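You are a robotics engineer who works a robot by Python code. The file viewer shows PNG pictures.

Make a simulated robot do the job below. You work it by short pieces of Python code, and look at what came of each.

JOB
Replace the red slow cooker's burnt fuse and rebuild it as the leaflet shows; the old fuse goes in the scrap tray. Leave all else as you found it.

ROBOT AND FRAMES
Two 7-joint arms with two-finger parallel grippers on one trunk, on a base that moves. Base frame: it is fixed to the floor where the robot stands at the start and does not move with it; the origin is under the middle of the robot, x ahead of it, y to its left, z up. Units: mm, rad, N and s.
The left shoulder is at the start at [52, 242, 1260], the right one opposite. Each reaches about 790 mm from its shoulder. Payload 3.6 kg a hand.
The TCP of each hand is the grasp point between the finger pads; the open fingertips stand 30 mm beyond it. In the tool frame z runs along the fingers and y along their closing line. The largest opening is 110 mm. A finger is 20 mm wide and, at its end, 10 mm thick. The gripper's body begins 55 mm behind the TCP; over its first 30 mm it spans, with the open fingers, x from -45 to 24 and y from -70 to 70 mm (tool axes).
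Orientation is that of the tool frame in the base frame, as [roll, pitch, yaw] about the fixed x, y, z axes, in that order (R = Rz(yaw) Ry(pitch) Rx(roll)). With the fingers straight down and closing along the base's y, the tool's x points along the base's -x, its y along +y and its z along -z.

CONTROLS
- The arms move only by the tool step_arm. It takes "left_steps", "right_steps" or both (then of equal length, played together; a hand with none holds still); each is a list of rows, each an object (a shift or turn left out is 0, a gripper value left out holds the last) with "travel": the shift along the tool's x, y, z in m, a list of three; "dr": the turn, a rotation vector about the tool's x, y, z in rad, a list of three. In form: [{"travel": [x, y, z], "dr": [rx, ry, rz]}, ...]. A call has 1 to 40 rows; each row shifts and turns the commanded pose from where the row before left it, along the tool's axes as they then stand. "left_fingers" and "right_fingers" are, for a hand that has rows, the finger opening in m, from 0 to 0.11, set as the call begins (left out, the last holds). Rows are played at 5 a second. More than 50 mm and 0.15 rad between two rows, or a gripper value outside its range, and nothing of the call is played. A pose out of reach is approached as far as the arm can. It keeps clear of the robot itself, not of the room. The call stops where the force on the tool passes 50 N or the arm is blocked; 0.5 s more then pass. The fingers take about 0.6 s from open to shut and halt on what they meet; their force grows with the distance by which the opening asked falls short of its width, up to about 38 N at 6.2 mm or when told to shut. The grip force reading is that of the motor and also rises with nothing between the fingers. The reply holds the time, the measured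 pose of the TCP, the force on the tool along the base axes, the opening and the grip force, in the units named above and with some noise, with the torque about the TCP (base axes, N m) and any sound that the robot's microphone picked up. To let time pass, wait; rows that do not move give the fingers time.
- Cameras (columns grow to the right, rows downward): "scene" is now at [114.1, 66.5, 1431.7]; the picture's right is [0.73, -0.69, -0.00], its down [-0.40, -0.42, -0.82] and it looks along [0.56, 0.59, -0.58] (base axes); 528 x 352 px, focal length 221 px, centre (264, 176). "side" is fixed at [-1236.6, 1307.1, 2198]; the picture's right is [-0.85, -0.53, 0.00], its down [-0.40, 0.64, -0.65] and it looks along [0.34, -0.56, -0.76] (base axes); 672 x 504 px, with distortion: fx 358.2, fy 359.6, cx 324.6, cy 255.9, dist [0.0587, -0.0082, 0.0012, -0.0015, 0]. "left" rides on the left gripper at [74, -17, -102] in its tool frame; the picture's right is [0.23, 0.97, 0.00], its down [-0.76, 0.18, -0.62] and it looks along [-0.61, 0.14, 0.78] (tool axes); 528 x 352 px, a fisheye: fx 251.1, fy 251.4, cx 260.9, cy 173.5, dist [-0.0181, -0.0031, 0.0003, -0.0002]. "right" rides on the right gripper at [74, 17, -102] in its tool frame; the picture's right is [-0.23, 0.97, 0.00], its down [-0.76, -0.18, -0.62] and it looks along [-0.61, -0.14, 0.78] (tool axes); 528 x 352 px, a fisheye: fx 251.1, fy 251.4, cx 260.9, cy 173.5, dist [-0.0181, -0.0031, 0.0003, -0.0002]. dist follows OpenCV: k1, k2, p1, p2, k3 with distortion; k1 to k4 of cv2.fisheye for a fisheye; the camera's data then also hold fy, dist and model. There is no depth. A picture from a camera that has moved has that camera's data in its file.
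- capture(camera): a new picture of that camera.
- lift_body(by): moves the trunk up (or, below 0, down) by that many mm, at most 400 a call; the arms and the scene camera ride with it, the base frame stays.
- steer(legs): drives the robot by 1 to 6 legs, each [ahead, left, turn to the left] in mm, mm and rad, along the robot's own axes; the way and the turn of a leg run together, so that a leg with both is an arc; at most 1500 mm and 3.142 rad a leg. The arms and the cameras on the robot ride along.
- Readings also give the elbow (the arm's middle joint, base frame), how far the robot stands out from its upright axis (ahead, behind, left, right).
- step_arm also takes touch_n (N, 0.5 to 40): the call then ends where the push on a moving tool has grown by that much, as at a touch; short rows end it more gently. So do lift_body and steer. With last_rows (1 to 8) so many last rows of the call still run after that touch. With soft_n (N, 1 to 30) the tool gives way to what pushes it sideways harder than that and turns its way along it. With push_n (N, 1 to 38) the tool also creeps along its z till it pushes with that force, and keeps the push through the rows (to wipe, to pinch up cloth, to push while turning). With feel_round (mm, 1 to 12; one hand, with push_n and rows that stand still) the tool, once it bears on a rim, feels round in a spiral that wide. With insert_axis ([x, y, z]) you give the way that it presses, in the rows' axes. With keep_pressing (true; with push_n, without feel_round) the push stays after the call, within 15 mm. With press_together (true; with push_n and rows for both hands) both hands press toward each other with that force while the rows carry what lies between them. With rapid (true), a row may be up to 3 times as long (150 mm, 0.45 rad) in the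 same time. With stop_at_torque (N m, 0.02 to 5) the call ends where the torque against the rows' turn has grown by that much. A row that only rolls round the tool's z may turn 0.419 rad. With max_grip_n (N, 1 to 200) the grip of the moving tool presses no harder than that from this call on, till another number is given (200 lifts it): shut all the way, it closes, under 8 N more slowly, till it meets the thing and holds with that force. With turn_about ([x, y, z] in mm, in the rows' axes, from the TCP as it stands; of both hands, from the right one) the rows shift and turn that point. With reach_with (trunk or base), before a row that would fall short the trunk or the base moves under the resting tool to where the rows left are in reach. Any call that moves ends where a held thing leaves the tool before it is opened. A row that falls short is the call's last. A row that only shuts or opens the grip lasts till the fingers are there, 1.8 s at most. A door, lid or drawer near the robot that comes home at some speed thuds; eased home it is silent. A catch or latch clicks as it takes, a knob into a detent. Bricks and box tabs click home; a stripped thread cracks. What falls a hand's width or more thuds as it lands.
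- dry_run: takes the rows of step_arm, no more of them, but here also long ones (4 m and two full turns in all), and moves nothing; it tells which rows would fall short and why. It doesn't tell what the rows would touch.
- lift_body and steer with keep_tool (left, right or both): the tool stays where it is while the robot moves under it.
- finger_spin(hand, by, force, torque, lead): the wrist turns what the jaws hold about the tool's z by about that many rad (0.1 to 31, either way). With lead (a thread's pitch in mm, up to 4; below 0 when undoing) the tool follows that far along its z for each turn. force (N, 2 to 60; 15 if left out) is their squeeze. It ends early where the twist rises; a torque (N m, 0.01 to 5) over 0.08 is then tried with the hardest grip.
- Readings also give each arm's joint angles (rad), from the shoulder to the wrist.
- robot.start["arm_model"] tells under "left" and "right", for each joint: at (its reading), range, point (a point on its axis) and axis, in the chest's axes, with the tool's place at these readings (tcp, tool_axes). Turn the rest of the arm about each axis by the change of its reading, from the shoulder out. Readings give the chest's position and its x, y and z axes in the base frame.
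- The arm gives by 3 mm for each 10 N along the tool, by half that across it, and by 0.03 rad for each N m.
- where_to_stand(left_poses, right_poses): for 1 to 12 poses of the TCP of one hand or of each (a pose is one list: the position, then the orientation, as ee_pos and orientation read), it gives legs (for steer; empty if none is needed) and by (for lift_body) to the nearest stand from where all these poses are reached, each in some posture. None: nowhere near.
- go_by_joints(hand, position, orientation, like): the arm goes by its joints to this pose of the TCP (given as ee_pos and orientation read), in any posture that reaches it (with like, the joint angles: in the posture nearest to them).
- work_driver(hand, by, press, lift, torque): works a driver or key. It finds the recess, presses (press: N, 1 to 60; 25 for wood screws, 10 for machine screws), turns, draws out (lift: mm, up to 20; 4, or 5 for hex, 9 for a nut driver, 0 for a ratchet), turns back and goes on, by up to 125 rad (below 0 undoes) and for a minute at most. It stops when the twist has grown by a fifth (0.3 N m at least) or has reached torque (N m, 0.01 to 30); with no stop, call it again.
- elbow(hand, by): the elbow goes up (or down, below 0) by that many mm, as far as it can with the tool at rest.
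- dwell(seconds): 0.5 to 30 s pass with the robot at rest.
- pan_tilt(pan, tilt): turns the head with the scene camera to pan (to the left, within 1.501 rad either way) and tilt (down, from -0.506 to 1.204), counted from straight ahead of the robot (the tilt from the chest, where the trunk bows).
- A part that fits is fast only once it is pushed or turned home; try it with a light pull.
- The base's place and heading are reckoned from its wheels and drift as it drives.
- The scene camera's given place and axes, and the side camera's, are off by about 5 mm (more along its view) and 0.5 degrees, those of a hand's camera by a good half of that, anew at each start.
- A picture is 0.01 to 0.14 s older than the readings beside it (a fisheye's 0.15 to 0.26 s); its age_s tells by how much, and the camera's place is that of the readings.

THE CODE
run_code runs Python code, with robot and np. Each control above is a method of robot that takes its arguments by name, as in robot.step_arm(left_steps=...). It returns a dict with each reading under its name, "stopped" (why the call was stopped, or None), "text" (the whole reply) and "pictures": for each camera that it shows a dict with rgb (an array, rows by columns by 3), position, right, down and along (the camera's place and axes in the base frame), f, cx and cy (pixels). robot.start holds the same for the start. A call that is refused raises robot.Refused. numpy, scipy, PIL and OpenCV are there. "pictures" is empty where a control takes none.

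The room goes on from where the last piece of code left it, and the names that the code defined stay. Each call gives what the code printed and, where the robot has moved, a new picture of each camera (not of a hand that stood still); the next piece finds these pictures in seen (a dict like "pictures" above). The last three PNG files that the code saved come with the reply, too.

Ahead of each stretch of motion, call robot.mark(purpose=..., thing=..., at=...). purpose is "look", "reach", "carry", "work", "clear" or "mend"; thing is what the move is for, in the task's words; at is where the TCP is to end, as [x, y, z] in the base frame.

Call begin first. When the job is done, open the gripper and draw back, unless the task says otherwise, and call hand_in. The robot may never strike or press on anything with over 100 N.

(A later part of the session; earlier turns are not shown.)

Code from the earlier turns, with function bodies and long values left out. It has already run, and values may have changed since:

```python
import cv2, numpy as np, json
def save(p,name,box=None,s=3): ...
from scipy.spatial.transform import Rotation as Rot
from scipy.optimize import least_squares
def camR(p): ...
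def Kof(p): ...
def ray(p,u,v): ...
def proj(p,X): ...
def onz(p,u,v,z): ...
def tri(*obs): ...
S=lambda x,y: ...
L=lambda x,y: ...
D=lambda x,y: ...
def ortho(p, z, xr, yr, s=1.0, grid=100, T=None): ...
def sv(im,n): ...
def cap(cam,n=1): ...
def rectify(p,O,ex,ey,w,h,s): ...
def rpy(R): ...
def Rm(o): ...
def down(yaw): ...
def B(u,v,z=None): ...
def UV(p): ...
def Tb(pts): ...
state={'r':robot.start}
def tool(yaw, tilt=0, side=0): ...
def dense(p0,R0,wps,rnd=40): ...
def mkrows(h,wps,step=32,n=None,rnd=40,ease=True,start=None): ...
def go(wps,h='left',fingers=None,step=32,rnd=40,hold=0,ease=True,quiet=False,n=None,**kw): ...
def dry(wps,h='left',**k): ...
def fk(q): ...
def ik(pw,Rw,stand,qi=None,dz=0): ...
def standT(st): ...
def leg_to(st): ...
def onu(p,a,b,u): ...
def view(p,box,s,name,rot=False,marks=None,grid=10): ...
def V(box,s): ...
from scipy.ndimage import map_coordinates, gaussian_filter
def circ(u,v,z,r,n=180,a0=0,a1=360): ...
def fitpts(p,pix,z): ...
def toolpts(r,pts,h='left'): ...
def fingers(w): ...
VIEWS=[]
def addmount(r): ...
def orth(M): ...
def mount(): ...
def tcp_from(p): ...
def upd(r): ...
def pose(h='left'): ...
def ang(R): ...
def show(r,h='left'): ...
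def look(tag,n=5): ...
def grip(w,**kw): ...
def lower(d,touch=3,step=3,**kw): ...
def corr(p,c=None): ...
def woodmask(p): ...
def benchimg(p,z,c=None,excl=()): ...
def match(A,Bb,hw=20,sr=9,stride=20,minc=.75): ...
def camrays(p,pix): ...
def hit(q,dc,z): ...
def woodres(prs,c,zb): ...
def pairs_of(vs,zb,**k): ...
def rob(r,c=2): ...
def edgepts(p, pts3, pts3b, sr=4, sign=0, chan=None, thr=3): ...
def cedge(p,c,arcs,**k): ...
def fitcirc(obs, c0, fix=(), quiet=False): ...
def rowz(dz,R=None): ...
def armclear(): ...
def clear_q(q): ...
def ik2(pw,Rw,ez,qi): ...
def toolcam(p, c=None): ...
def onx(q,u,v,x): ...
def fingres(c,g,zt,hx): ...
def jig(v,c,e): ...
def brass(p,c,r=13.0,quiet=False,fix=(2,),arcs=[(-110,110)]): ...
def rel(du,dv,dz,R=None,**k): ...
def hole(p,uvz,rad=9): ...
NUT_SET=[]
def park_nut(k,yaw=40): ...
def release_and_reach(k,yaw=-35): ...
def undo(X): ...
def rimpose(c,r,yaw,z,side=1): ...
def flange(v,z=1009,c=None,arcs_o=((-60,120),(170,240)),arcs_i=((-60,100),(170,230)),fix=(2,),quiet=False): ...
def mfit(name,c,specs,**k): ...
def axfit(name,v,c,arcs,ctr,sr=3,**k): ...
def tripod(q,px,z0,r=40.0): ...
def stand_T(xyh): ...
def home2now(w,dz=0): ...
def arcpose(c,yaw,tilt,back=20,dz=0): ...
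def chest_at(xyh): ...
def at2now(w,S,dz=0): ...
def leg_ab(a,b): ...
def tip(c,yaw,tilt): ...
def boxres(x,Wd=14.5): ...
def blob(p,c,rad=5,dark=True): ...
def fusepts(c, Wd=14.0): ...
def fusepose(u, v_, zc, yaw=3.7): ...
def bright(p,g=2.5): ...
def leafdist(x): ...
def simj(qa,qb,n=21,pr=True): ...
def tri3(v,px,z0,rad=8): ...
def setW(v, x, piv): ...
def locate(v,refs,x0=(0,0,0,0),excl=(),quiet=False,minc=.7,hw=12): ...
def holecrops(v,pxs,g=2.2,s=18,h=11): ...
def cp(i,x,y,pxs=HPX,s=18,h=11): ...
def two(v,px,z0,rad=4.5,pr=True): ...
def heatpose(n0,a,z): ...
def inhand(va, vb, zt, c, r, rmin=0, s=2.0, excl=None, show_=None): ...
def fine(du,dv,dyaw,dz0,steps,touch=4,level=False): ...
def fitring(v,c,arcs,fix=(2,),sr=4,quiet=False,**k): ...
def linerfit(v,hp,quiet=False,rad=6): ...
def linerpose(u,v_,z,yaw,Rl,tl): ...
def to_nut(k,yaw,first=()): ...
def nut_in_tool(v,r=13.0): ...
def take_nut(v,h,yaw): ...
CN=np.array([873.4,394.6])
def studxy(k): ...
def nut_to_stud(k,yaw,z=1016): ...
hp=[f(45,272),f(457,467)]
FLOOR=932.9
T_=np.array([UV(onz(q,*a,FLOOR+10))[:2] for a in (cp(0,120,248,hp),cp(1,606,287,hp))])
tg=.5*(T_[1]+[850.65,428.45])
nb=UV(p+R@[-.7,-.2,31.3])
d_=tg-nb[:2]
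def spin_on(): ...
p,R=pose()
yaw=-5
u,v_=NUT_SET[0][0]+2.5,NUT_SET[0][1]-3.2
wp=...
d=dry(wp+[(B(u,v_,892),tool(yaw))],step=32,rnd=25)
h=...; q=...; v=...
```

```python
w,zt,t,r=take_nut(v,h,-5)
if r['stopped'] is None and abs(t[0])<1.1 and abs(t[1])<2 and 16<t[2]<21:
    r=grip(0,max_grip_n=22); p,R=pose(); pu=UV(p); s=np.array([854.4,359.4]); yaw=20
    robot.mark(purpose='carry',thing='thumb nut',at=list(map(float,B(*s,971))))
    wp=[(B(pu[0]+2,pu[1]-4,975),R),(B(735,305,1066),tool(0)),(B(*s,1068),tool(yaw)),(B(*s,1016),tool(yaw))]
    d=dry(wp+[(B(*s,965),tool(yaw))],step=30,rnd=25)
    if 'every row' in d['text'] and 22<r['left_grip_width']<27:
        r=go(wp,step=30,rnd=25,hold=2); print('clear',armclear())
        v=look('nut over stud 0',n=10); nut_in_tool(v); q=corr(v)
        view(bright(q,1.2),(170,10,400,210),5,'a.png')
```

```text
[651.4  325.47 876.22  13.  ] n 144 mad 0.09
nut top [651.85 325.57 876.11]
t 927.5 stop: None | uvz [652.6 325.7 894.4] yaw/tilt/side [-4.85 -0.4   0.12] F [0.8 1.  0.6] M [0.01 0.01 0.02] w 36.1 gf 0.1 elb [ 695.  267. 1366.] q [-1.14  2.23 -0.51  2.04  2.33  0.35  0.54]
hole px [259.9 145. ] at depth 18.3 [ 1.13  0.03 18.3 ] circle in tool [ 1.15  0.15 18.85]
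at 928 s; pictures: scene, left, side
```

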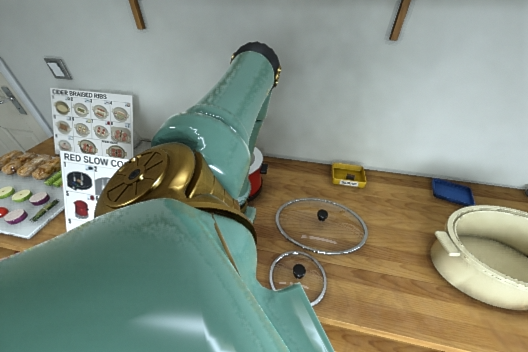

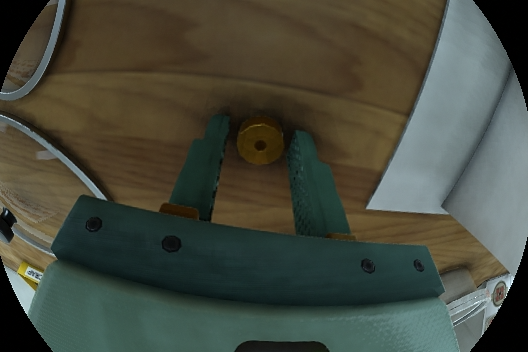

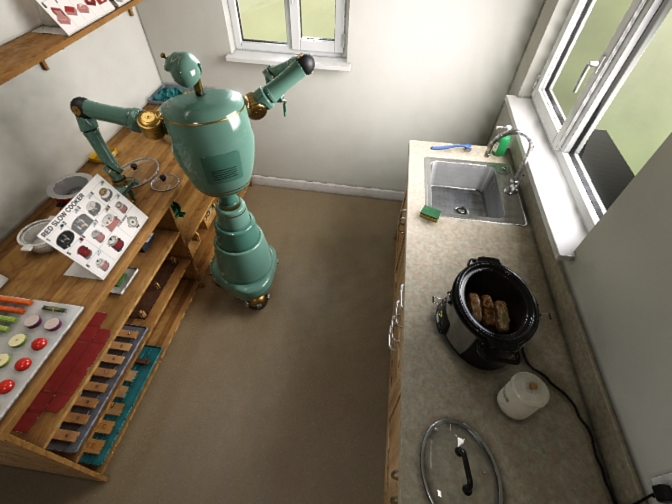

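```python
r=upd(robot.step_arm(left_steps=[{'travel':[.0009,0,0]}]+[{'travel':[0,0,0]}]*5,left_fingers=0,max_grip_n=22)); show(r)
p,R=pose(); pu=UV(p); s=np.array([854.2,359.4]); yaw=-10
robot.mark(purpose='carry',thing='thumb nut',at=list(map(float,B(*s,971))))
wp=[(B(pu[0]+2,pu[1]-4,975),R),(B(735,305,1066),tool(-5)),(B(*s,1068),tool(yaw)),(B(*s,1016),tool(yaw))]
d=dry(wp+[(B(*s,965),tool(yaw))],step=30,rnd=25)
if 'every row' in d['text'] and 22<r['left_grip_width']<27 and r['left_grip_force']>15:
    r=go(wp,step=30,rnd=25,hold=2); print('clear',armclear())
    v=look('nut over stud 0',n=10); nut_in_tool(v); q=corr(v)
    view(bright(q,1.2),(170,10,400,210),5,'a.png')
```

```text
t 929.5 stop: None | uvz [653.4 326.1 894.3] yaw/tilt/side [-4.92 -0.38  0.06] F [0.3 0.2 0.3] M [-0.02 -0.01  0.03] w 23.4 gf 21.9 elb [ 695.  267. 1366.] q [-1.14  2.23 -0.51  2.04  2.33  0.36  0.54]
every row is in reach
t 933.0 stop: None | uvz [ 852.4  359.5 1017.6] yaw/tilt/side [-9.85  0.38 -0.2 ] F [-0.  -0.5 -1. ] M [-0.01  0.    0.01] w 23.4 gf 22.7 elb [ 650.  428. 1403.] q [ 0.04  1.9  -0.95  1.44  2.45 -0.88  0.48]
clear 199
hole px [259.  146.9] at depth 18.3 [-0.21 -0.17 18.3 ] circle in tool [ 0.35 -0.32 17.83]
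at 933 s; pictures: scene, left, side, a.png
```

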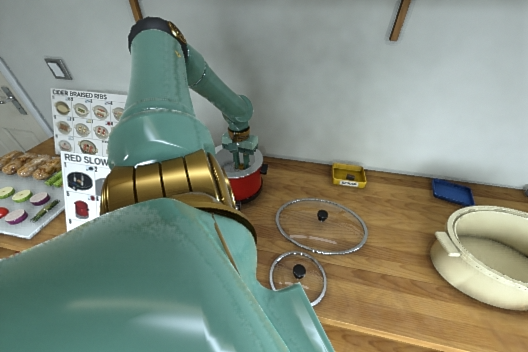

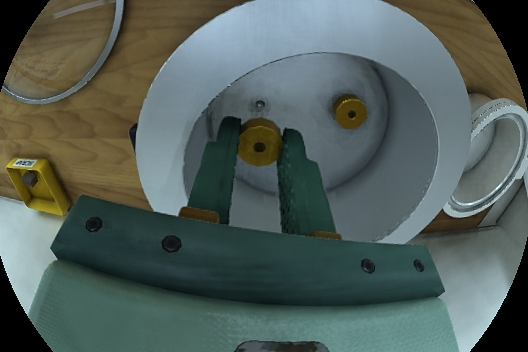

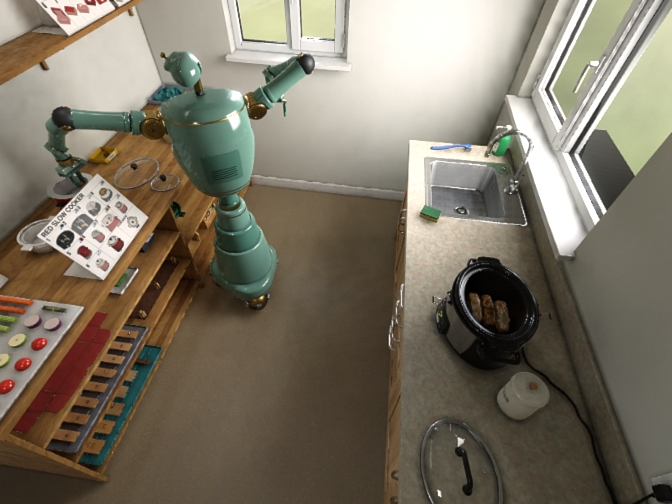

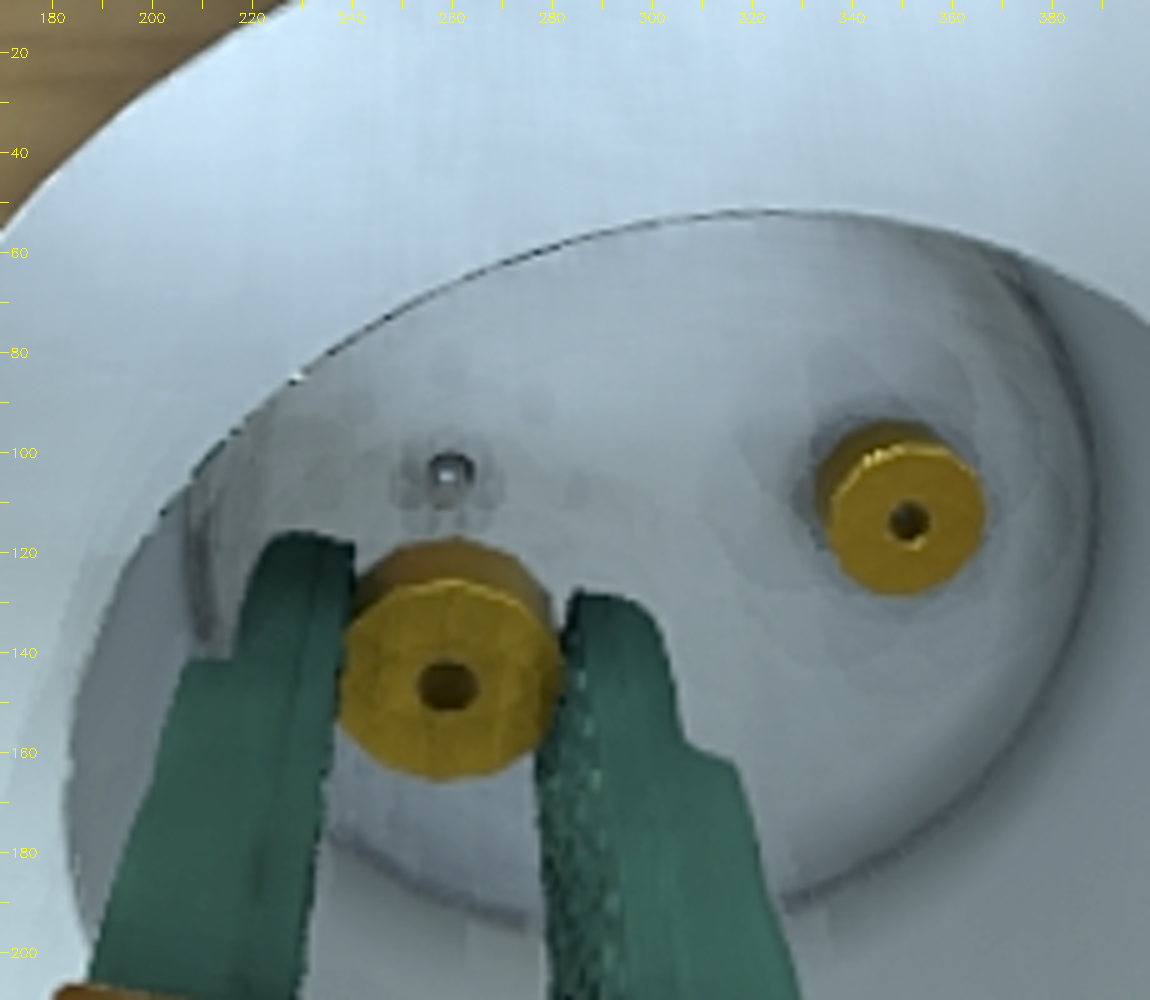

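```python
f=V((170,10),5); p,R=pose()
co,ci=flange(v,z=1010,c=(873.5,396),arcs_o=((40,150),(200,300)),arcs_i=((30,300),),fix=(3,))
FLOOR=.5*(co[2]+ci[2])-76.4
hp=[f(452,471),blob(v,f(909,521),6)]
X0_=UV(onz(q,*hp[0],FLOOR))[:2]; X1_=UV(onz(q,*hp[1],FLOOR+13))[:2]; print(FLOOR,X0_.round(2),X1_.round(2),np.linalg.norm(X0_-X1_))
print('from flange centre',(.5*(np.array(co[:2])+ci[:2])+[854.19-873.67,359.3-396.1]).round(2),'from nut 1',(X1_+[854.19-850.5,359.3-428.4]).round(2))
nb=UV(p+R@[0,-.2,31.2]); print('nut bottom',nb.round(2))
sv(holecrops(v,hp,g=1.5,s=24),'a.png')
```

```text
[ 873.51  395.26 1010.95  106.5 ] n 66 mad 0.11
[ 873.58  395.2  1010.47   78.7 ] n 94 mad 0.15
934.3091117438325 [854.74 359.2 ] [851.04 428.82] 69.7122480341356
from flange centre [854.07 358.43] from nut 1 [854.73 359.72]
nut bottom [852.54 359.14 986.45]
at 933 s; pictures: a.png
```

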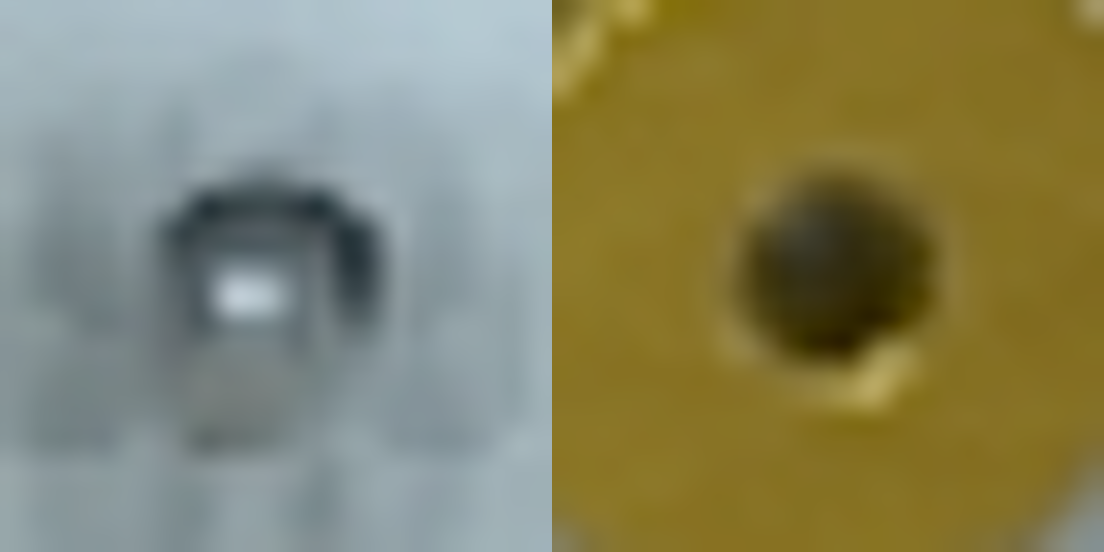

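```python
tip_=UV(onz(q,*cp(0,240,392,hp,s=24),FLOOR+10))[:2]; print(tip_)
tg=.5*(tip_+[854.2,358.7]); d_=tg-nb[:2]; print(d_)
r=fine(d_[0],d_[1],0,-4,[4.6]*7+[1.5]*11,touch=3,level=True)
v=look('nut on stud 0',n=6); nut_in_tool(v)
co,ci=flange(v,z=1010,c=(873.5,396),arcs_o=((70,130),(200,280)),arcs_i=((30,300),),fix=(3,))
print('nut bottom over floor',pose()[0][2]-31.2-(ci[2]-76.4))
```

```text
[854.647 358.2  ]
[ 1.885 -0.691]
t 936.8 stop: stopped in row 17 (left hand): the force on the tool changed by as much as was asked; the commanded pose now lies on the row's line, as far along as the tool got | uvz [854.4 359.2 969.2] yaw/tilt/side [-9.83 -0.2   0.16] F [ 2.6  1.6 -1.3] M [ 0.05 -0.04  0.01] w 23.4 gf 22.5 elb [ 655.  429. 1361.] q [-0.    1.76 -0.87  1.35  2.35 -0.88  0.52]
  >> stopped in row 17 (left hand): the force on the tool changed by as much as was asked; the commanded pose now lies on the row's line, as far along as the tool got
sunk 48.4
hole px [259.1 147. ] at depth 18.3 [-0.27 -0.13 18.3 ] circle in tool [-0.25 -0.19 18.75]
[ 872.61  396.02 1009.61  106.5 ] n 41 mad 0.11
[ 872.98  395.79 1009.15   78.7 ] n 74 mad 0.15
nut bottom over floor 5.253922550090579
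at 937 s; pictures: scene, left, side
```

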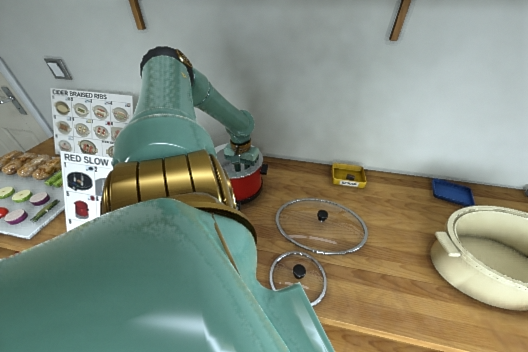

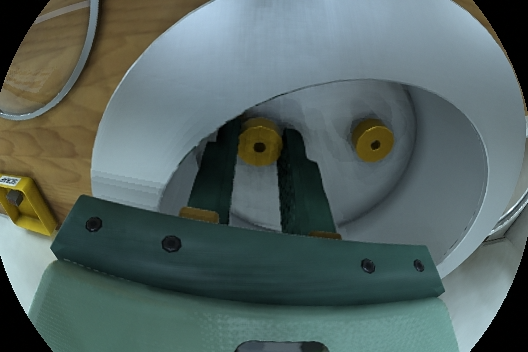

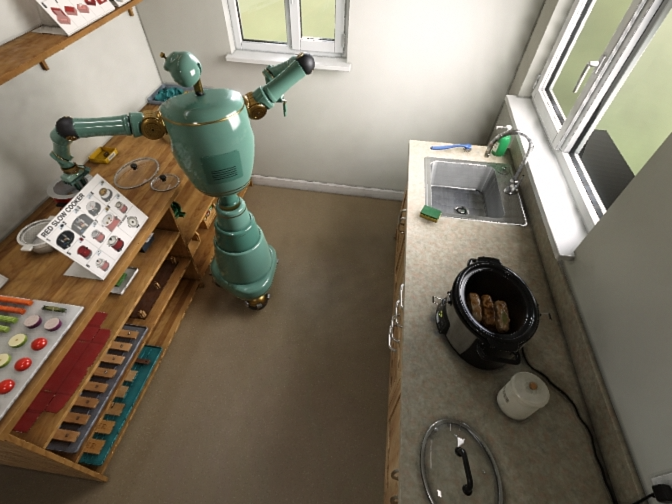

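```python
v=spin_on()
```

```text
t 1002.4 stop: None | uvz [855.4 358.2 968. ] yaw/tilt/side [168.95  -0.39  -0.3 ] F [-0.3  0.  -0.2] M [0.03 0.04 0.01] w 37.5 gf 0.1 elb [ 649.  445. 1344.] q [ 0.41  1.71 -1.19  1.35  2.22 -0.96 -2.55]
  >> fingers rolled: 21.991
  >> strokes: 8
clear 161
t 1035.4 stop: the twist at the wrist rose to the torque asked for | uvz [853.9 357.7 967.9] yaw/tilt/side [-140.26   -0.59    0.09] F [-0.4 -0.2  0.4] M [-0.02 -0.03  0.02] w 37.2 gf 0.1 elb [ 650.  439. 1348.] q [ 0.34  1.71 -1.13  1.35  2.23 -0.94 -1.68]
  >> fingers rolled: 5.358
  >> strokes: 4
  >> stopped: the twist at the wrist rose to the torque asked for
clear 161
total 27.349
at 1035 s; pictures: scene, left, side, a.png
```

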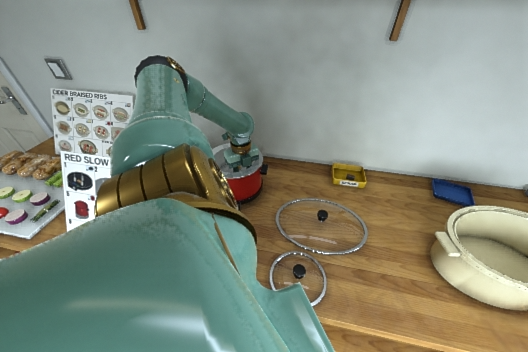

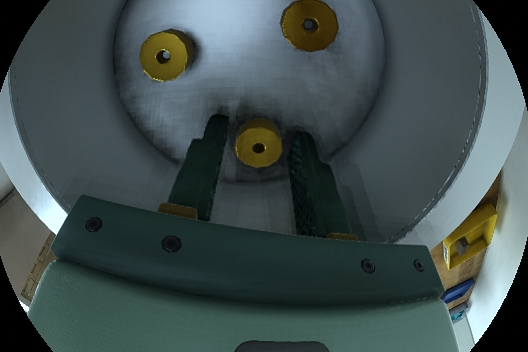

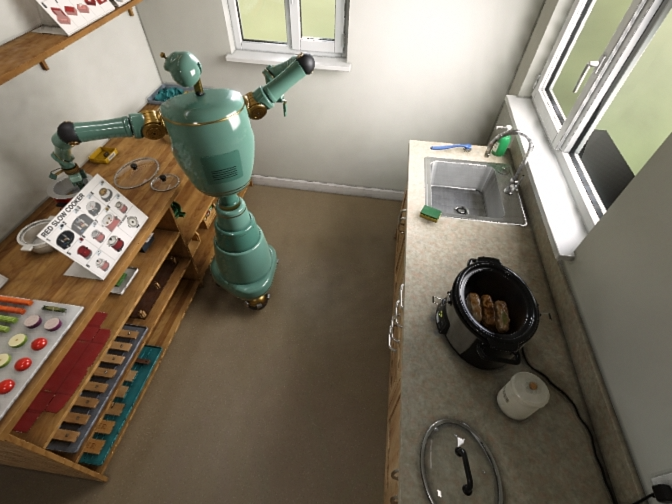

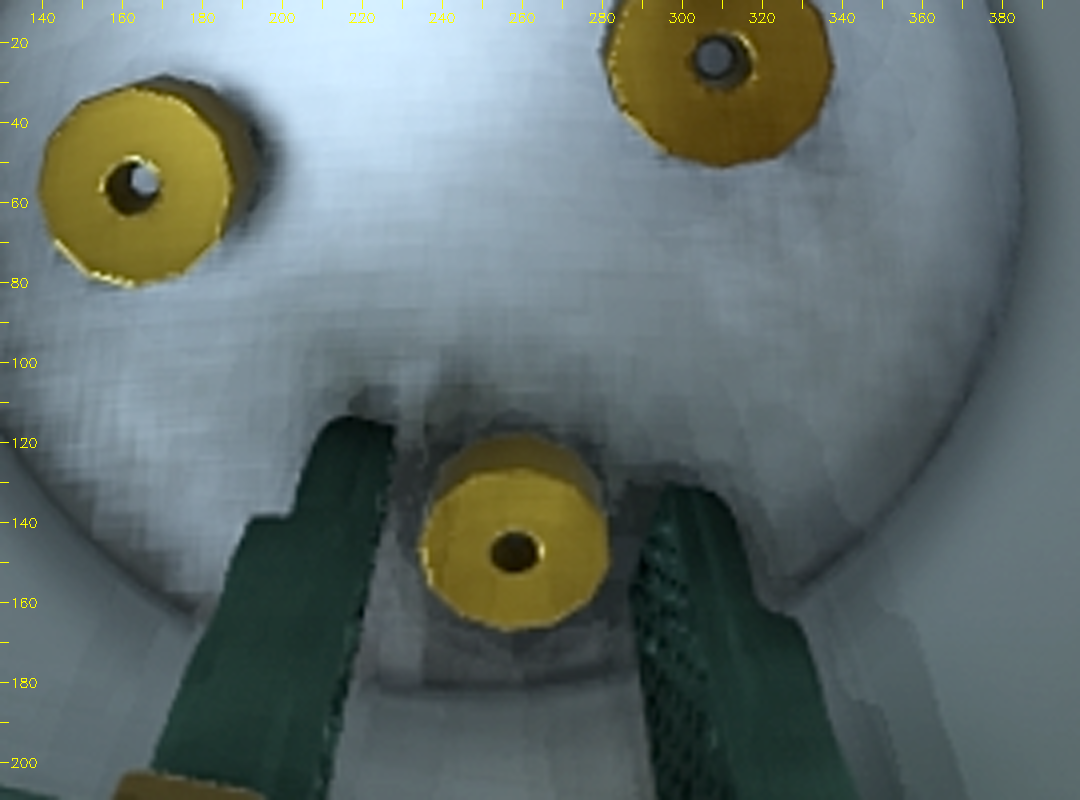

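```python
Cp=np.array(state['r']['chest position']); CR=np.array(state['r']['chest axes']).T; qn=np.array(state['r']['left_joint angles'])
for z in (1040,951):
    print('z',z); qi=np.array([0,1.9,-1.2,1,2.6,-.9,-.5])
    for ez in (1260,1280,1300,1320,1340,1360):
        qq,e=ik2(B(835.6,606.1,z),tool(-45.5),ez,qi); print('  ',ez,'err %.1f'%e,clear_q(qq),qq.round(2))
for i in range(5,14):
    p_,R_=tcp_from(VIEWS[i]); print(i,VIEWS[i]['tag'],UV(p_).round(1),ang(R_).round(1),VIEWS[i]['w'])
save(VIEWS[12],'a.png',s=2); save(VIEWS[7],'b.png',s=2); save(VIEWS[9],'c.png',s=2)
```

```text
z 1040
   1260 err 0.0 (111, array([ 558.,  531., 1260.])) [ 2.06  2.11 -1.88  0.89  1.92 -1.8  -0.4 ]
   1280 err 0.0 (125, array([ 560.,  534., 1280.])) [ 1.91  2.08 -1.93  0.89  2.04 -1.68 -0.44]
   1300 err 0.0 (139, array([ 564.,  534., 1300.])) [ 1.74  2.05 -1.97  0.89  2.17 -1.56 -0.49]
   1320 err 0.0 (152, array([ 571.,  530., 1320.])) [ 1.56  2.01 -2.    0.89  2.32 -1.44 -0.56]
   1340 err 0.0 (165, array([ 582.,  521., 1340.])) [ 1.35  1.97 -2.02  0.89  2.51 -1.33 -0.65]
   1360 err 0.0 (177, array([ 598.,  505., 1360.])) [ 1.04  1.92 -2.01  0.89  2.78 -1.2  -0.79]
z 951
   1260 err 0.3 (88, array([ 592.,  503., 1259.])) [ 2.1   1.94 -2.57  0.64  2.3  -1.31 -0.72]
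   1280 err 3.4 (95, array([ 592.,  506., 1269.])) [ 1.99  1.93 -2.57  0.69  2.37 -1.26 -0.73]
   1300 err 6.7 (102, array([ 594.,  507., 1282.])) [ 1.86  1.9  -2.57  0.73  2.47 -1.19 -0.76]
   1320 err 11.9 (123, array([ 612.,  492., 1310.])) [ 1.46  1.79 -2.57  0.8   2.86 -1.02 -0.92]
   1340 err 11.9 (123, array([ 612.,  492., 1310.])) [ 1.45  1.79 -2.57  0.8   2.86 -1.01 -0.92]
   1360 err 11.9 (122, array([ 612.,  492., 1311.])) [ 1.45  1.79 -2.57  0.8   2.86 -1.01 -0.92]
5 above lid on bench [553.6 128.8 980.8] [-39.9  -0.4   0.2] 57.7
6 over crock rim [ 811.3  341.6 1100.6] [-45.2   0.3  -0.5] 54.6
7 astride crock rim [ 812.4  344.3 1040.7] [-45.1  -0.2   0.5] 41.7
8 crock gripped [ 813.7  344.3 1041.1] [-45.   -0.2   0.5] 22.6
9 crock lifted 18 [ 812.4  344.6 1059.6] [-45.   -0.   -0.2] 22.6
10 crock over spot [ 793.8  615.4 1140. ] [-44.7   0.1   0.1] 22.5
11 crock low [797.2 614.4 999.5] [-45.3   0.1  -0.1] 22.5
12 crock released [831.3 610.4 951. ] [-45.    0.2   0.1] 44.3
13 over liner [ 850.9  399.7 1077.1] [ 0.2 -0.1  0.4] 44.3
at 1035 s; pictures: a.png, b.png, c.png
```

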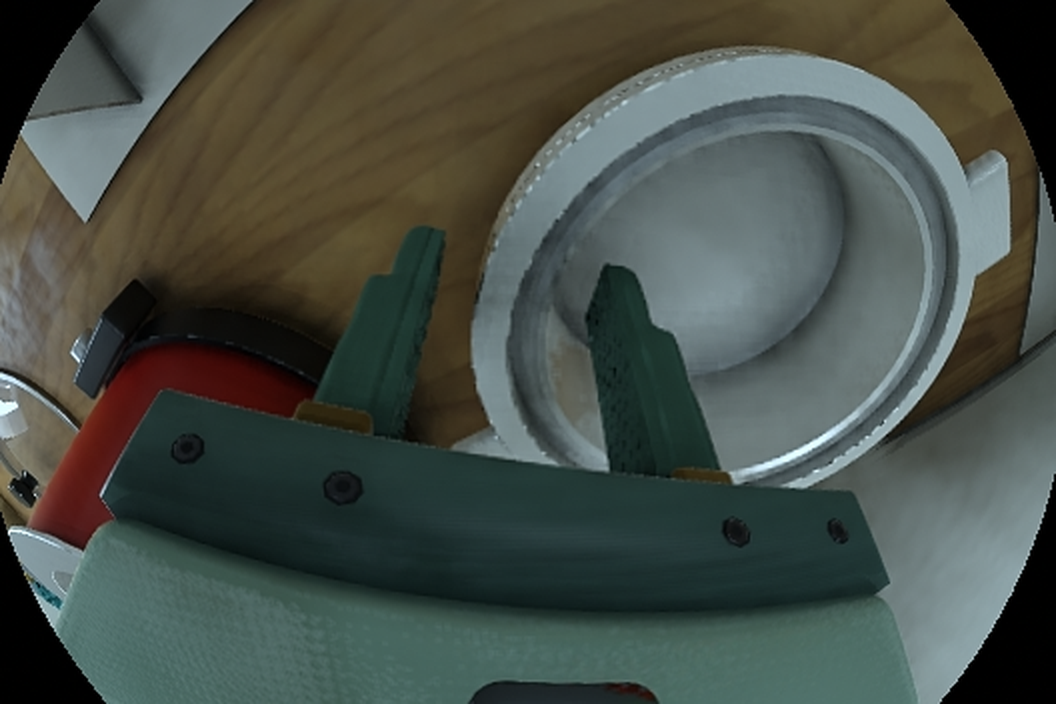

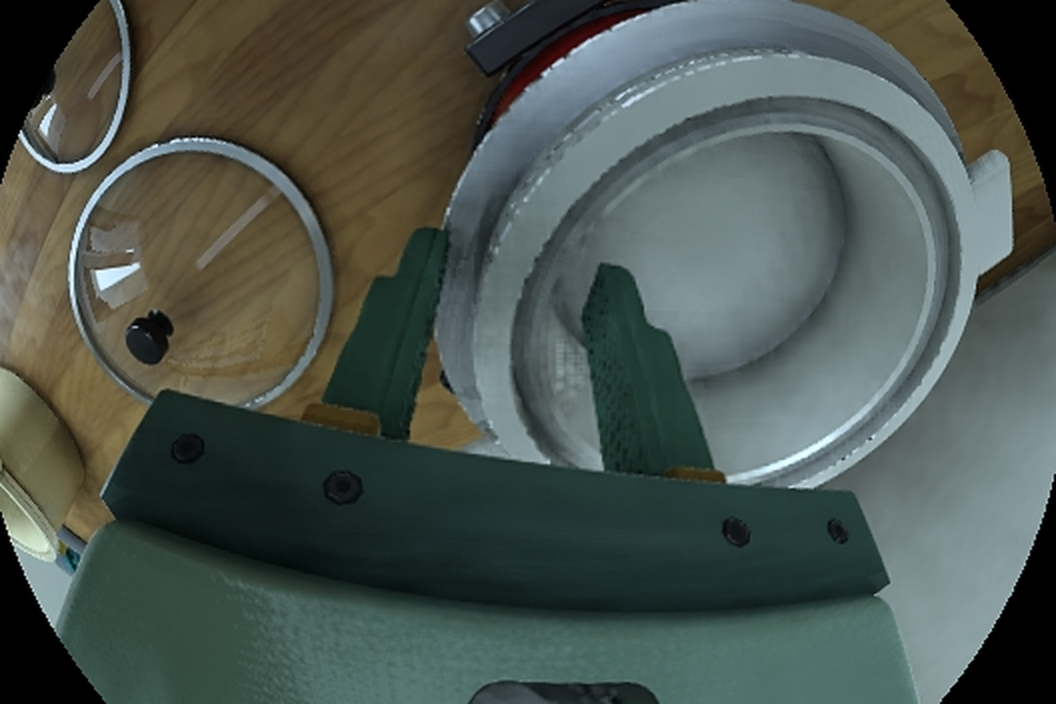

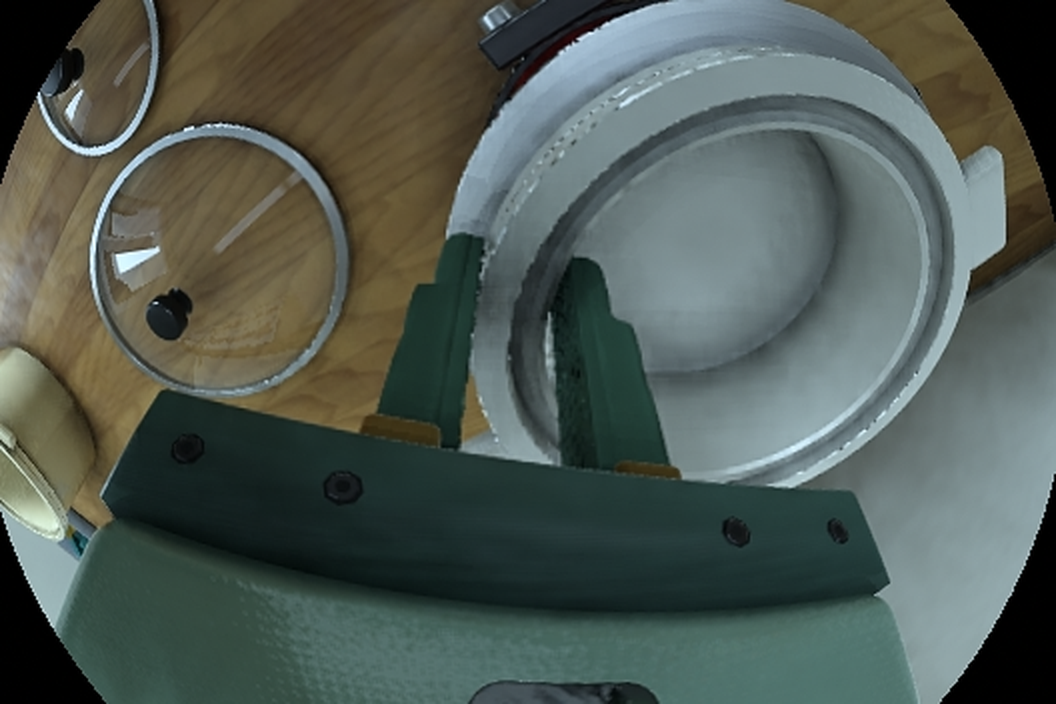

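```python
p,R=pose(); t=(835.8,606.1); Rt=tool(-45.5)
robot.mark(purpose='clear',thing='thumb nut',at=list(map(float,p+[0,0,95])))
robot.mark(purpose='reach',thing='crock',at=list(map(float,B(*t,951))))
wp=[(p+[0,0,50],R),(B(853,372,1072),tool(-128)),(B(838,590,1072),tool(-52)),(B(*t,1005),Rt)]
d=dry(wp+[(B(*t,949),Rt)],step=34,rnd=28)
if 'every row' in d['text']:
    r=go(wp,step=34,rnd=28,hold=2,fingers=44); print('clear',armclear())
    v=look('over parked crock'); x=locate(v,[VIEWS[12]],x0=(-4.9,4.3,0,9),excl=[(870,400,115),(888,666,100)])
```

```text
every row is in reach
t 1039.9 stop: None | uvz [ 836.1  607.3 1004. ] yaw/tilt/side [-45.79  -0.27  -0.18] F [ 0.4 -0.3  0. ] M [-0.    0.02 -0.02] w 44.0 gf 0.1 elb [ 592.  515. 1317.] q [ 1.51  1.91 -2.25  0.8   2.55 -1.26 -0.72]
clear 141
offset [-4.56  2.96 -0.32  6.99] sd [0.02 0.1  0.14 0.32] n 56 mad mm 0.08 | tcp in ref frame [ 831.53  610.24 1003.69] yaw -45.39
at 1040 s; pictures: scene, left, side
```

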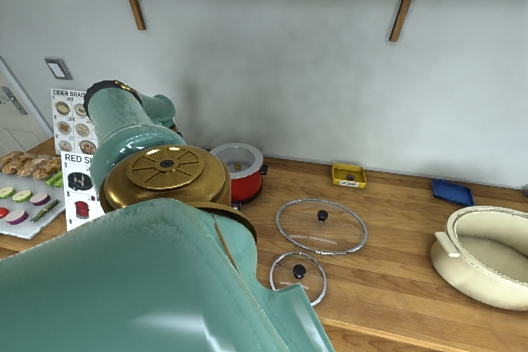

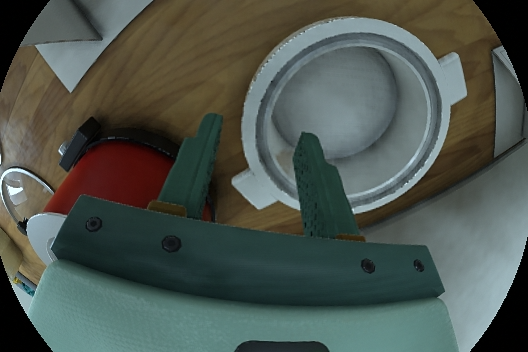

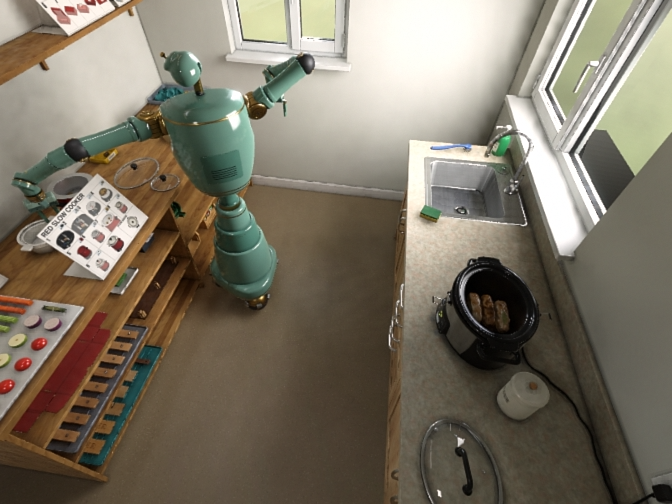

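```python
p,R=pose(); Rt=tool(-45.45)
wp=[(p+B(-.3,.1,-52.5),Rt)]
d=dry(wp,step=12)
if 'every row' in d['text']:
    r=go(wp,step=12,hold=2); print('clear',armclear(),r['chest position'])
    v=look('astride parked crock'); x=locate(v,[VIEWS[12]],x0=x,excl=[(870,400,115),(888,666,100)])
```

```text
every row is in reach
t 1041.8 stop: None | uvz [835.7 608.6 951.6] yaw/tilt/side [-45.17   0.14   0.28] F [ 0.6 -0.4 -0.2] M [-0.01  0.02 -0.01] w 44.0 gf 0.1 elb [ 592.  505. 1261.] q [ 2.05  1.93 -2.58  0.65  2.35 -1.29 -0.74]
clear 90 [91.9, 219.6, 1325.0]
offset [-4.61  2.4   0.3   4.99] sd [0.01 0.06 0.07 0.21] n 56 mad mm 0.07 | tcp in ref frame [831.06 611.   951.86] yaw -44.89
at 1042 s; pictures: scene, left, side
```

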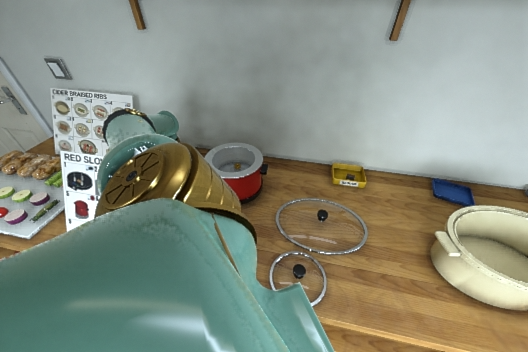

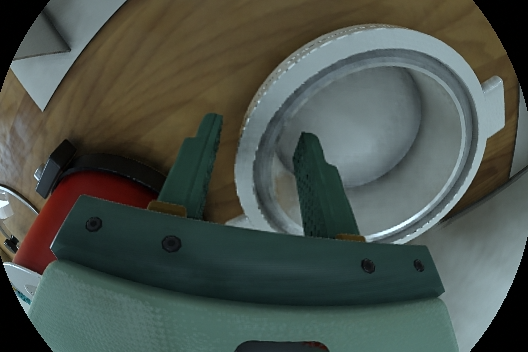

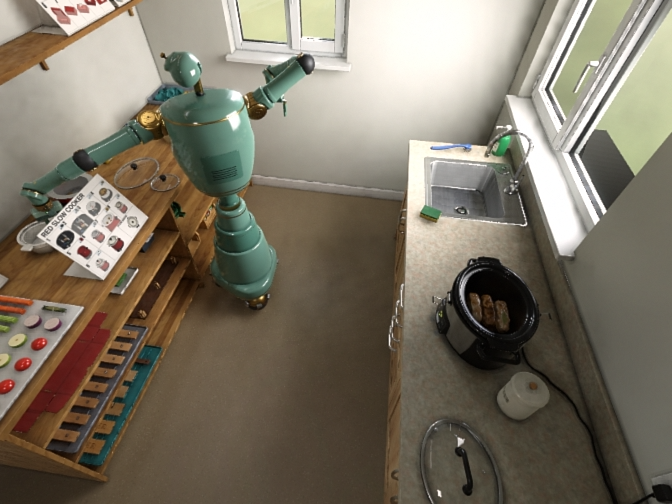

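```python
w=VIEWS[-2]; print('crock handle',[UV(onz(corr(w),*a,938)).round(0) for a in [(231,179),(261,209)]])
w=[a for a in VIEWS if a['tag']=='nut tight'][0]; print('shell handle',[UV(onz(corr(w),*a,995)).round(0) for a in [(388,19),(456,103)]])
r=grip(0,max_grip_n=200); CG=look('crock regripped'); p,R=pose()
tx,ty=815.3,340.0
robot.mark(purpose='carry',thing='crock',at=list(map(float,B(tx,ty,1041))))
wp=[(p+B(-1,3,30),R)]
if 21<r['left_grip_width']<25:
    r=go(wp,step=10,hold=2); print('clear',armclear())
    v=look('crock lifted again')
```

```text
crock handle [array([875., 553., 938.]), array([920., 554., 938.])]
shell handle [array([834., 508., 995.]), array([876., 512., 995.])]
t 1042.6 stop: None | uvz [835.9 608.3 951.2] yaw/tilt/side [-45.26   0.14   0.3 ] F [-1.4  0.2 -0.5] M [ 0.03 -0.01 -0.01] w 22.5 gf 38.0 elb [ 592.  505. 1261.] q [ 2.05  1.93 -2.58  0.65  2.35 -1.29 -0.74]
t 1045.2 stop: None | uvz [835.7 610.1 981. ] yaw/tilt/side [-45.37   0.67   0.2 ] F [ 0.8  0.3 -9.5] M [-0.46  0.48  0.  ] w 22.8 gf 38.1 elb [ 573.  523. 1273.] q [ 1.96  2.01 -2.28  0.75  2.18 -1.4  -0.63]
clear 102
at 1045 s; pictures: scene, left, side
```

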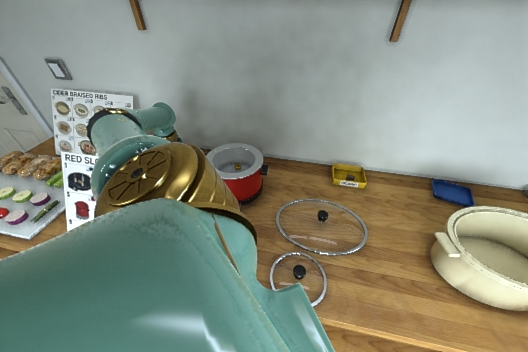

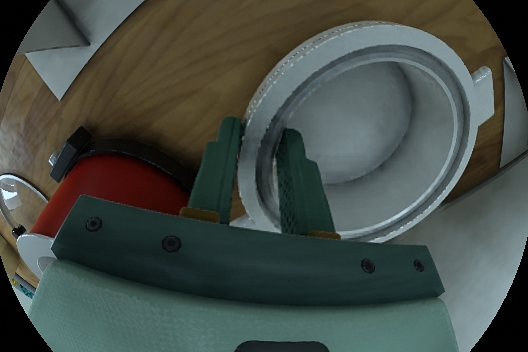

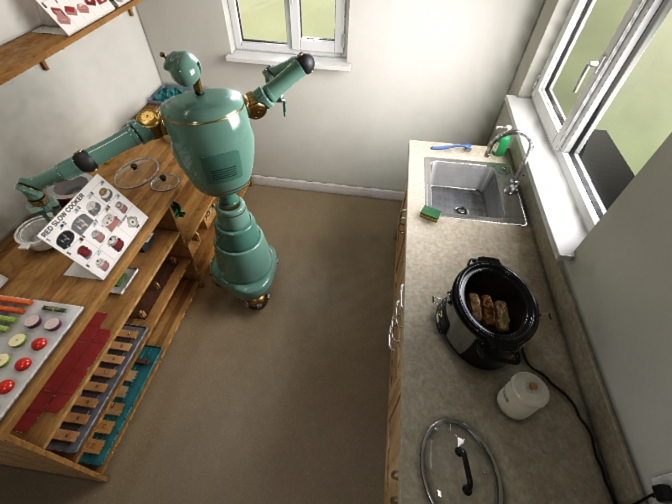

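```python
w=VIEWS[12]; pw=UV(tcp_from(w)[0]); 
c0=(pw[0]+56,pw[1]+56,pw[2]-9,90)
co=fitring(w,c0,[(20,75),(100,170)],sign=-1,thr=2,sr=6,fix=(2,),chan=(0,0,1))
ci=fitring(w,(*co[:3],77),[(0,230)],sign=1,thr=2,sr=7,fix=(2,))
view(corr(w),(220,10,520,260),4,'a.png',marks=[(circ(*co),(255,0,0)),(circ(*ci),(255,0,0))])
sv(np.hstack([a['rgb'][0:260,220:528] for a in (VIEWS[8],VIEWS[9],VIEWS[10],v)]),'b.png')
```

```text
[883.72 665.74 942.    87.81] n 47 mad 0.11
[883.39 665.79 942.    77.78] n 92 mad 0.17
at 1045 s; pictures: a.png, b.png
```

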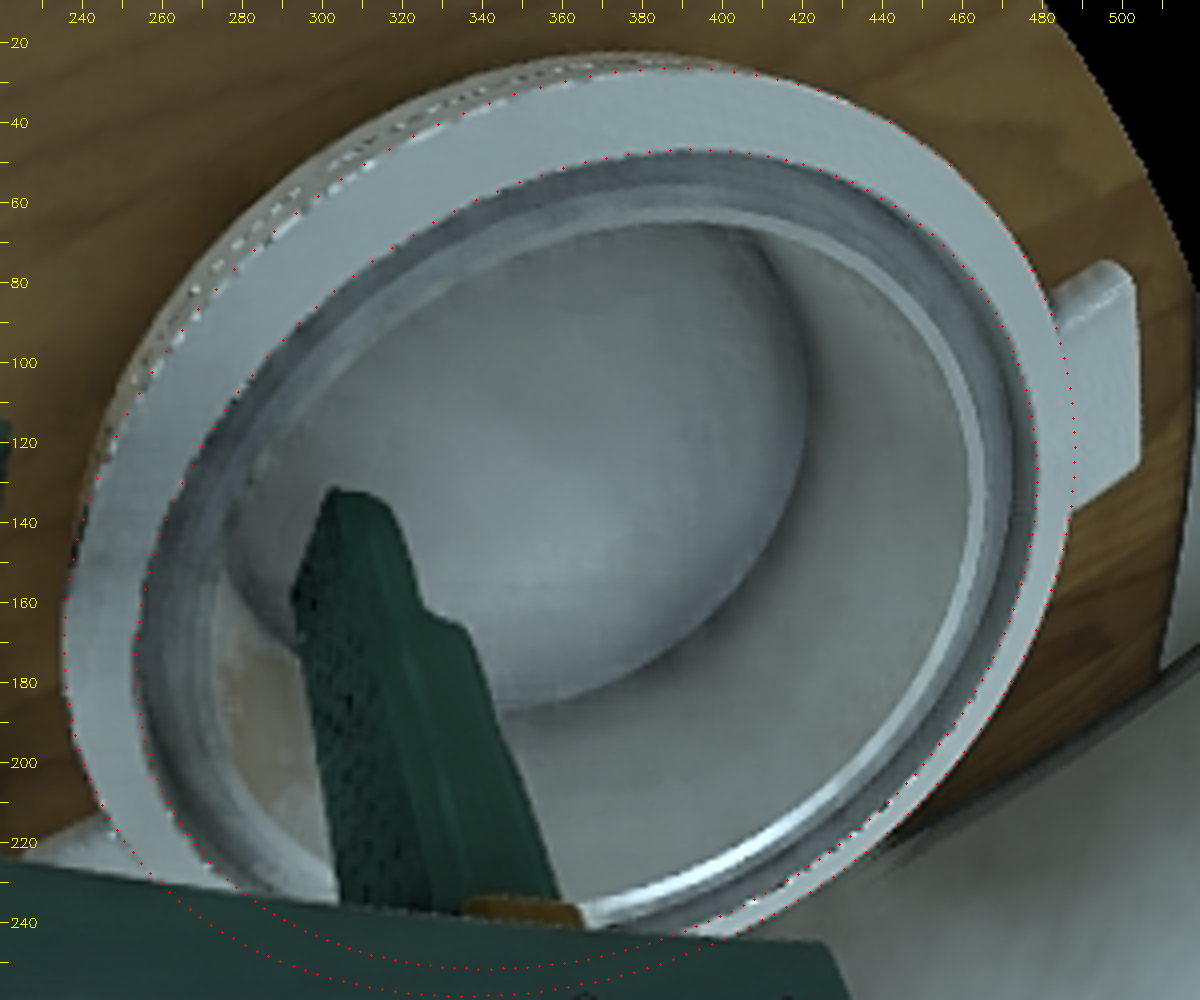

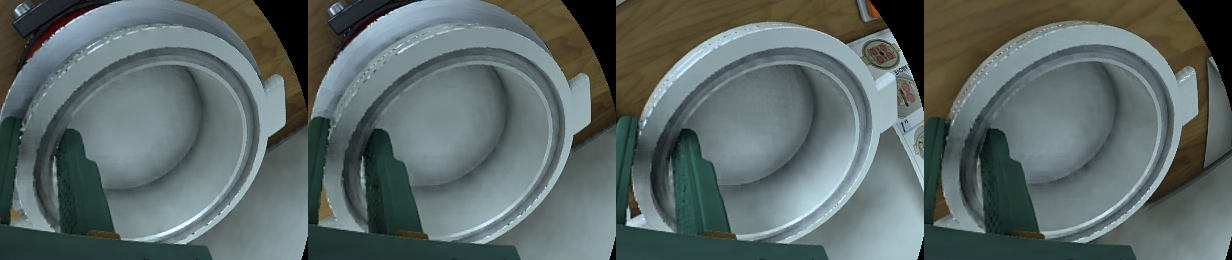

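```python
wa=[a for a in VIEWS if a['tag']=='over parked crock'][0]; xa=locate(wa,[VIEWS[12]],x0=(-4.5,3,0,7),excl=[(870,400,115),(888,666,100)],quiet=True); wa2=setW(wa,xa,tcp_from(wa)[0])
c_=(886,666,939,79.5)
for it in range(3):
    obs=[(w_,cedge(w_,c_,[(0,230)],sign=1,thr=2,sr=6 if it==0 else 2.5)) for w_ in (VIEWS[12],wa2)]; c_=fitcirc(obs,c_,quiet=it<2)
CRI=c_[3]; co=fitring(VIEWS[12],(*c_[:3],CRI*87.8/77.8),[(20,75),(100,170)],sign=-1,thr=2,sr=3,chan=(0,0,1)); CRO=co[3]
def ringfit(v,x0,rings,quiet=False,srs=(7,4,2)):
    qt=toolcam(v); R0=np.diag([-1.,1,-1]); x=np.array(x0,float); g=gaussian_filter(v['rgb'].astype(float).mean(2),.6)
    T=lambda x:(R0@Rot.from_rotvec(np.radians([x[3],x[4],0])).as_matrix(),np.array(x[:3]))
    def ring(x,r,a): Rl,t=T(x); return np.c_[r*np.cos(a),r*np.sin(a),0*a]@Rl.T+t
    def edges(x,r,a,sg,sr):
        uv=proj(qt,ring(x,r,a)); n=proj(qt,ring(x,r+1,a))-uv; t=np.gradient(uv,axis=0); m=np.c_[t[:,1],-t[:,0]]; m/=np.linalg.norm(m,axis=1)[:,None]; m*=np.sign((m*n).sum(1))[:,None]
        ss=np.arange(-sr,sr+.01,.25); out=[]
        for a_,b_ in zip(uv,m):
            if not(4<a_[0]<520 and 4<a_[1]<200+(a_[0]-80)*.1): continue
            d=sg*gaussian_filter(np.gradient(map_coordinates(g,[a_[1]+ss*b_[1],a_[0]+ss*b_[0]],order=1),.25),1.5); k=d.argmax()
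            if 1<k<len(ss)-2 and d[k]>2: out.append(a_+b_*ss[k])
        return np.array(out)
    def res(x,E):
        Rl,t=T(x); out=[]
        for r,e in E:
            D=np.array([ray(qt,*a)[1] for a in e])@Rl; o=Rl.T@(qt['position']-t); X=o-D*(o[2]/D[:,2])[:,None]; out.append(np.hypot(X[:,0],X[:,1])-r)
        return np.concatenate(out)
    for sr in srs:
        E=[(r,edges(x,r,np.radians(np.arange(a0,a1,2.)),sg,sr)) for r,a0,a1,sg in rings]; E=[e for e in E if len(e[1])]
        s=least_squares(res,x,args=(E,),loss='soft_l1',f_scale=.3); x=s.x
    Rl,t=T(x); p,R=tcp_from(v)
    if not quiet: print(v['tag'],'in tool',x.round(2),'n',len(s.fun),'mad',np.median(np.abs(s.fun)).round(2),'| rim centre',UV(p+R@t).round(2),'lean u,v deg',np.degrees(UV((R@Rl)[:,2])[:2]).round(2))
    return Rl,t,x
CRINGS=[(CRI,45,262,1),(CRO,65,112,-1),(CRO,155,200,-1)]
for w_ in (VIEWS[12],CG,VIEWS[8],VIEWS[9]): _,_,xr=ringfit(w_,(0,79,12,0,0),CRINGS)
_,_,xr=ringfit(VIEWS[10],xr,CRINGS)
Rl,tl,xr=ringfit(v,(0,78,17,-3,0),CRINGS)
pts=np.c_[np.cos(np.radians(np.arange(0,360,2))),np.sin(np.radians(np.arange(0,360,2))),np.zeros(180)]
view(toolcam(v),(220,10,520,260),4,'a.png',marks=[(CRI*pts@Rl.T+tl,(255,0,0)),(CRO*pts@Rl.T+tl,(255,0,0))])
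```

```text
[888.96 666.25 936.92  81.56] n 184 mad 0.24
[889.2  666.45 936.92  92.01] n 47 mad 0.1
crock released in tool [-1.2  80.48 14.31  0.01  0.37] n 152 mad 0.13 | rim centre [889.06 666.43 936.79] lean u,v deg [ 0.05 -0.16]
crock regripped in tool [-1.58 80.32 14.58  0.15  0.24] n 151 mad 0.14 | rim centre [894.11 663.74 937.01] lean u,v deg [-0.24 -0.39]
crock gripped in tool [-0.72 80.46 13.71 -0.05  0.03] n 151 mad 0.12 | rim centre [ 871.11  400.8  1028.08] lean u,v deg [-0.15 -0.54]
crock lifted 18 in tool [-0.83 80.81 15.77 -1.58  0.46] n 153 mad 0.14 | rim centre [ 870.03  401.13 1043.49] lean u,v deg [1.62 0.92]
crock over spot in tool [-0.73 80.84 16.69 -2.45  0.66] n 152 mad 0.22 | rim centre [ 851.29  672.28 1123.46] lean u,v deg [2.02 1.27]
crock lifted again in tool [-0.4  81.04 21.47 -4.28 -0.55] n 156 mad 0.17 | rim centre [893.88 666.67 959.83] lean u,v deg [2.05 3.73]
at 1045 s; pictures: a.png
```

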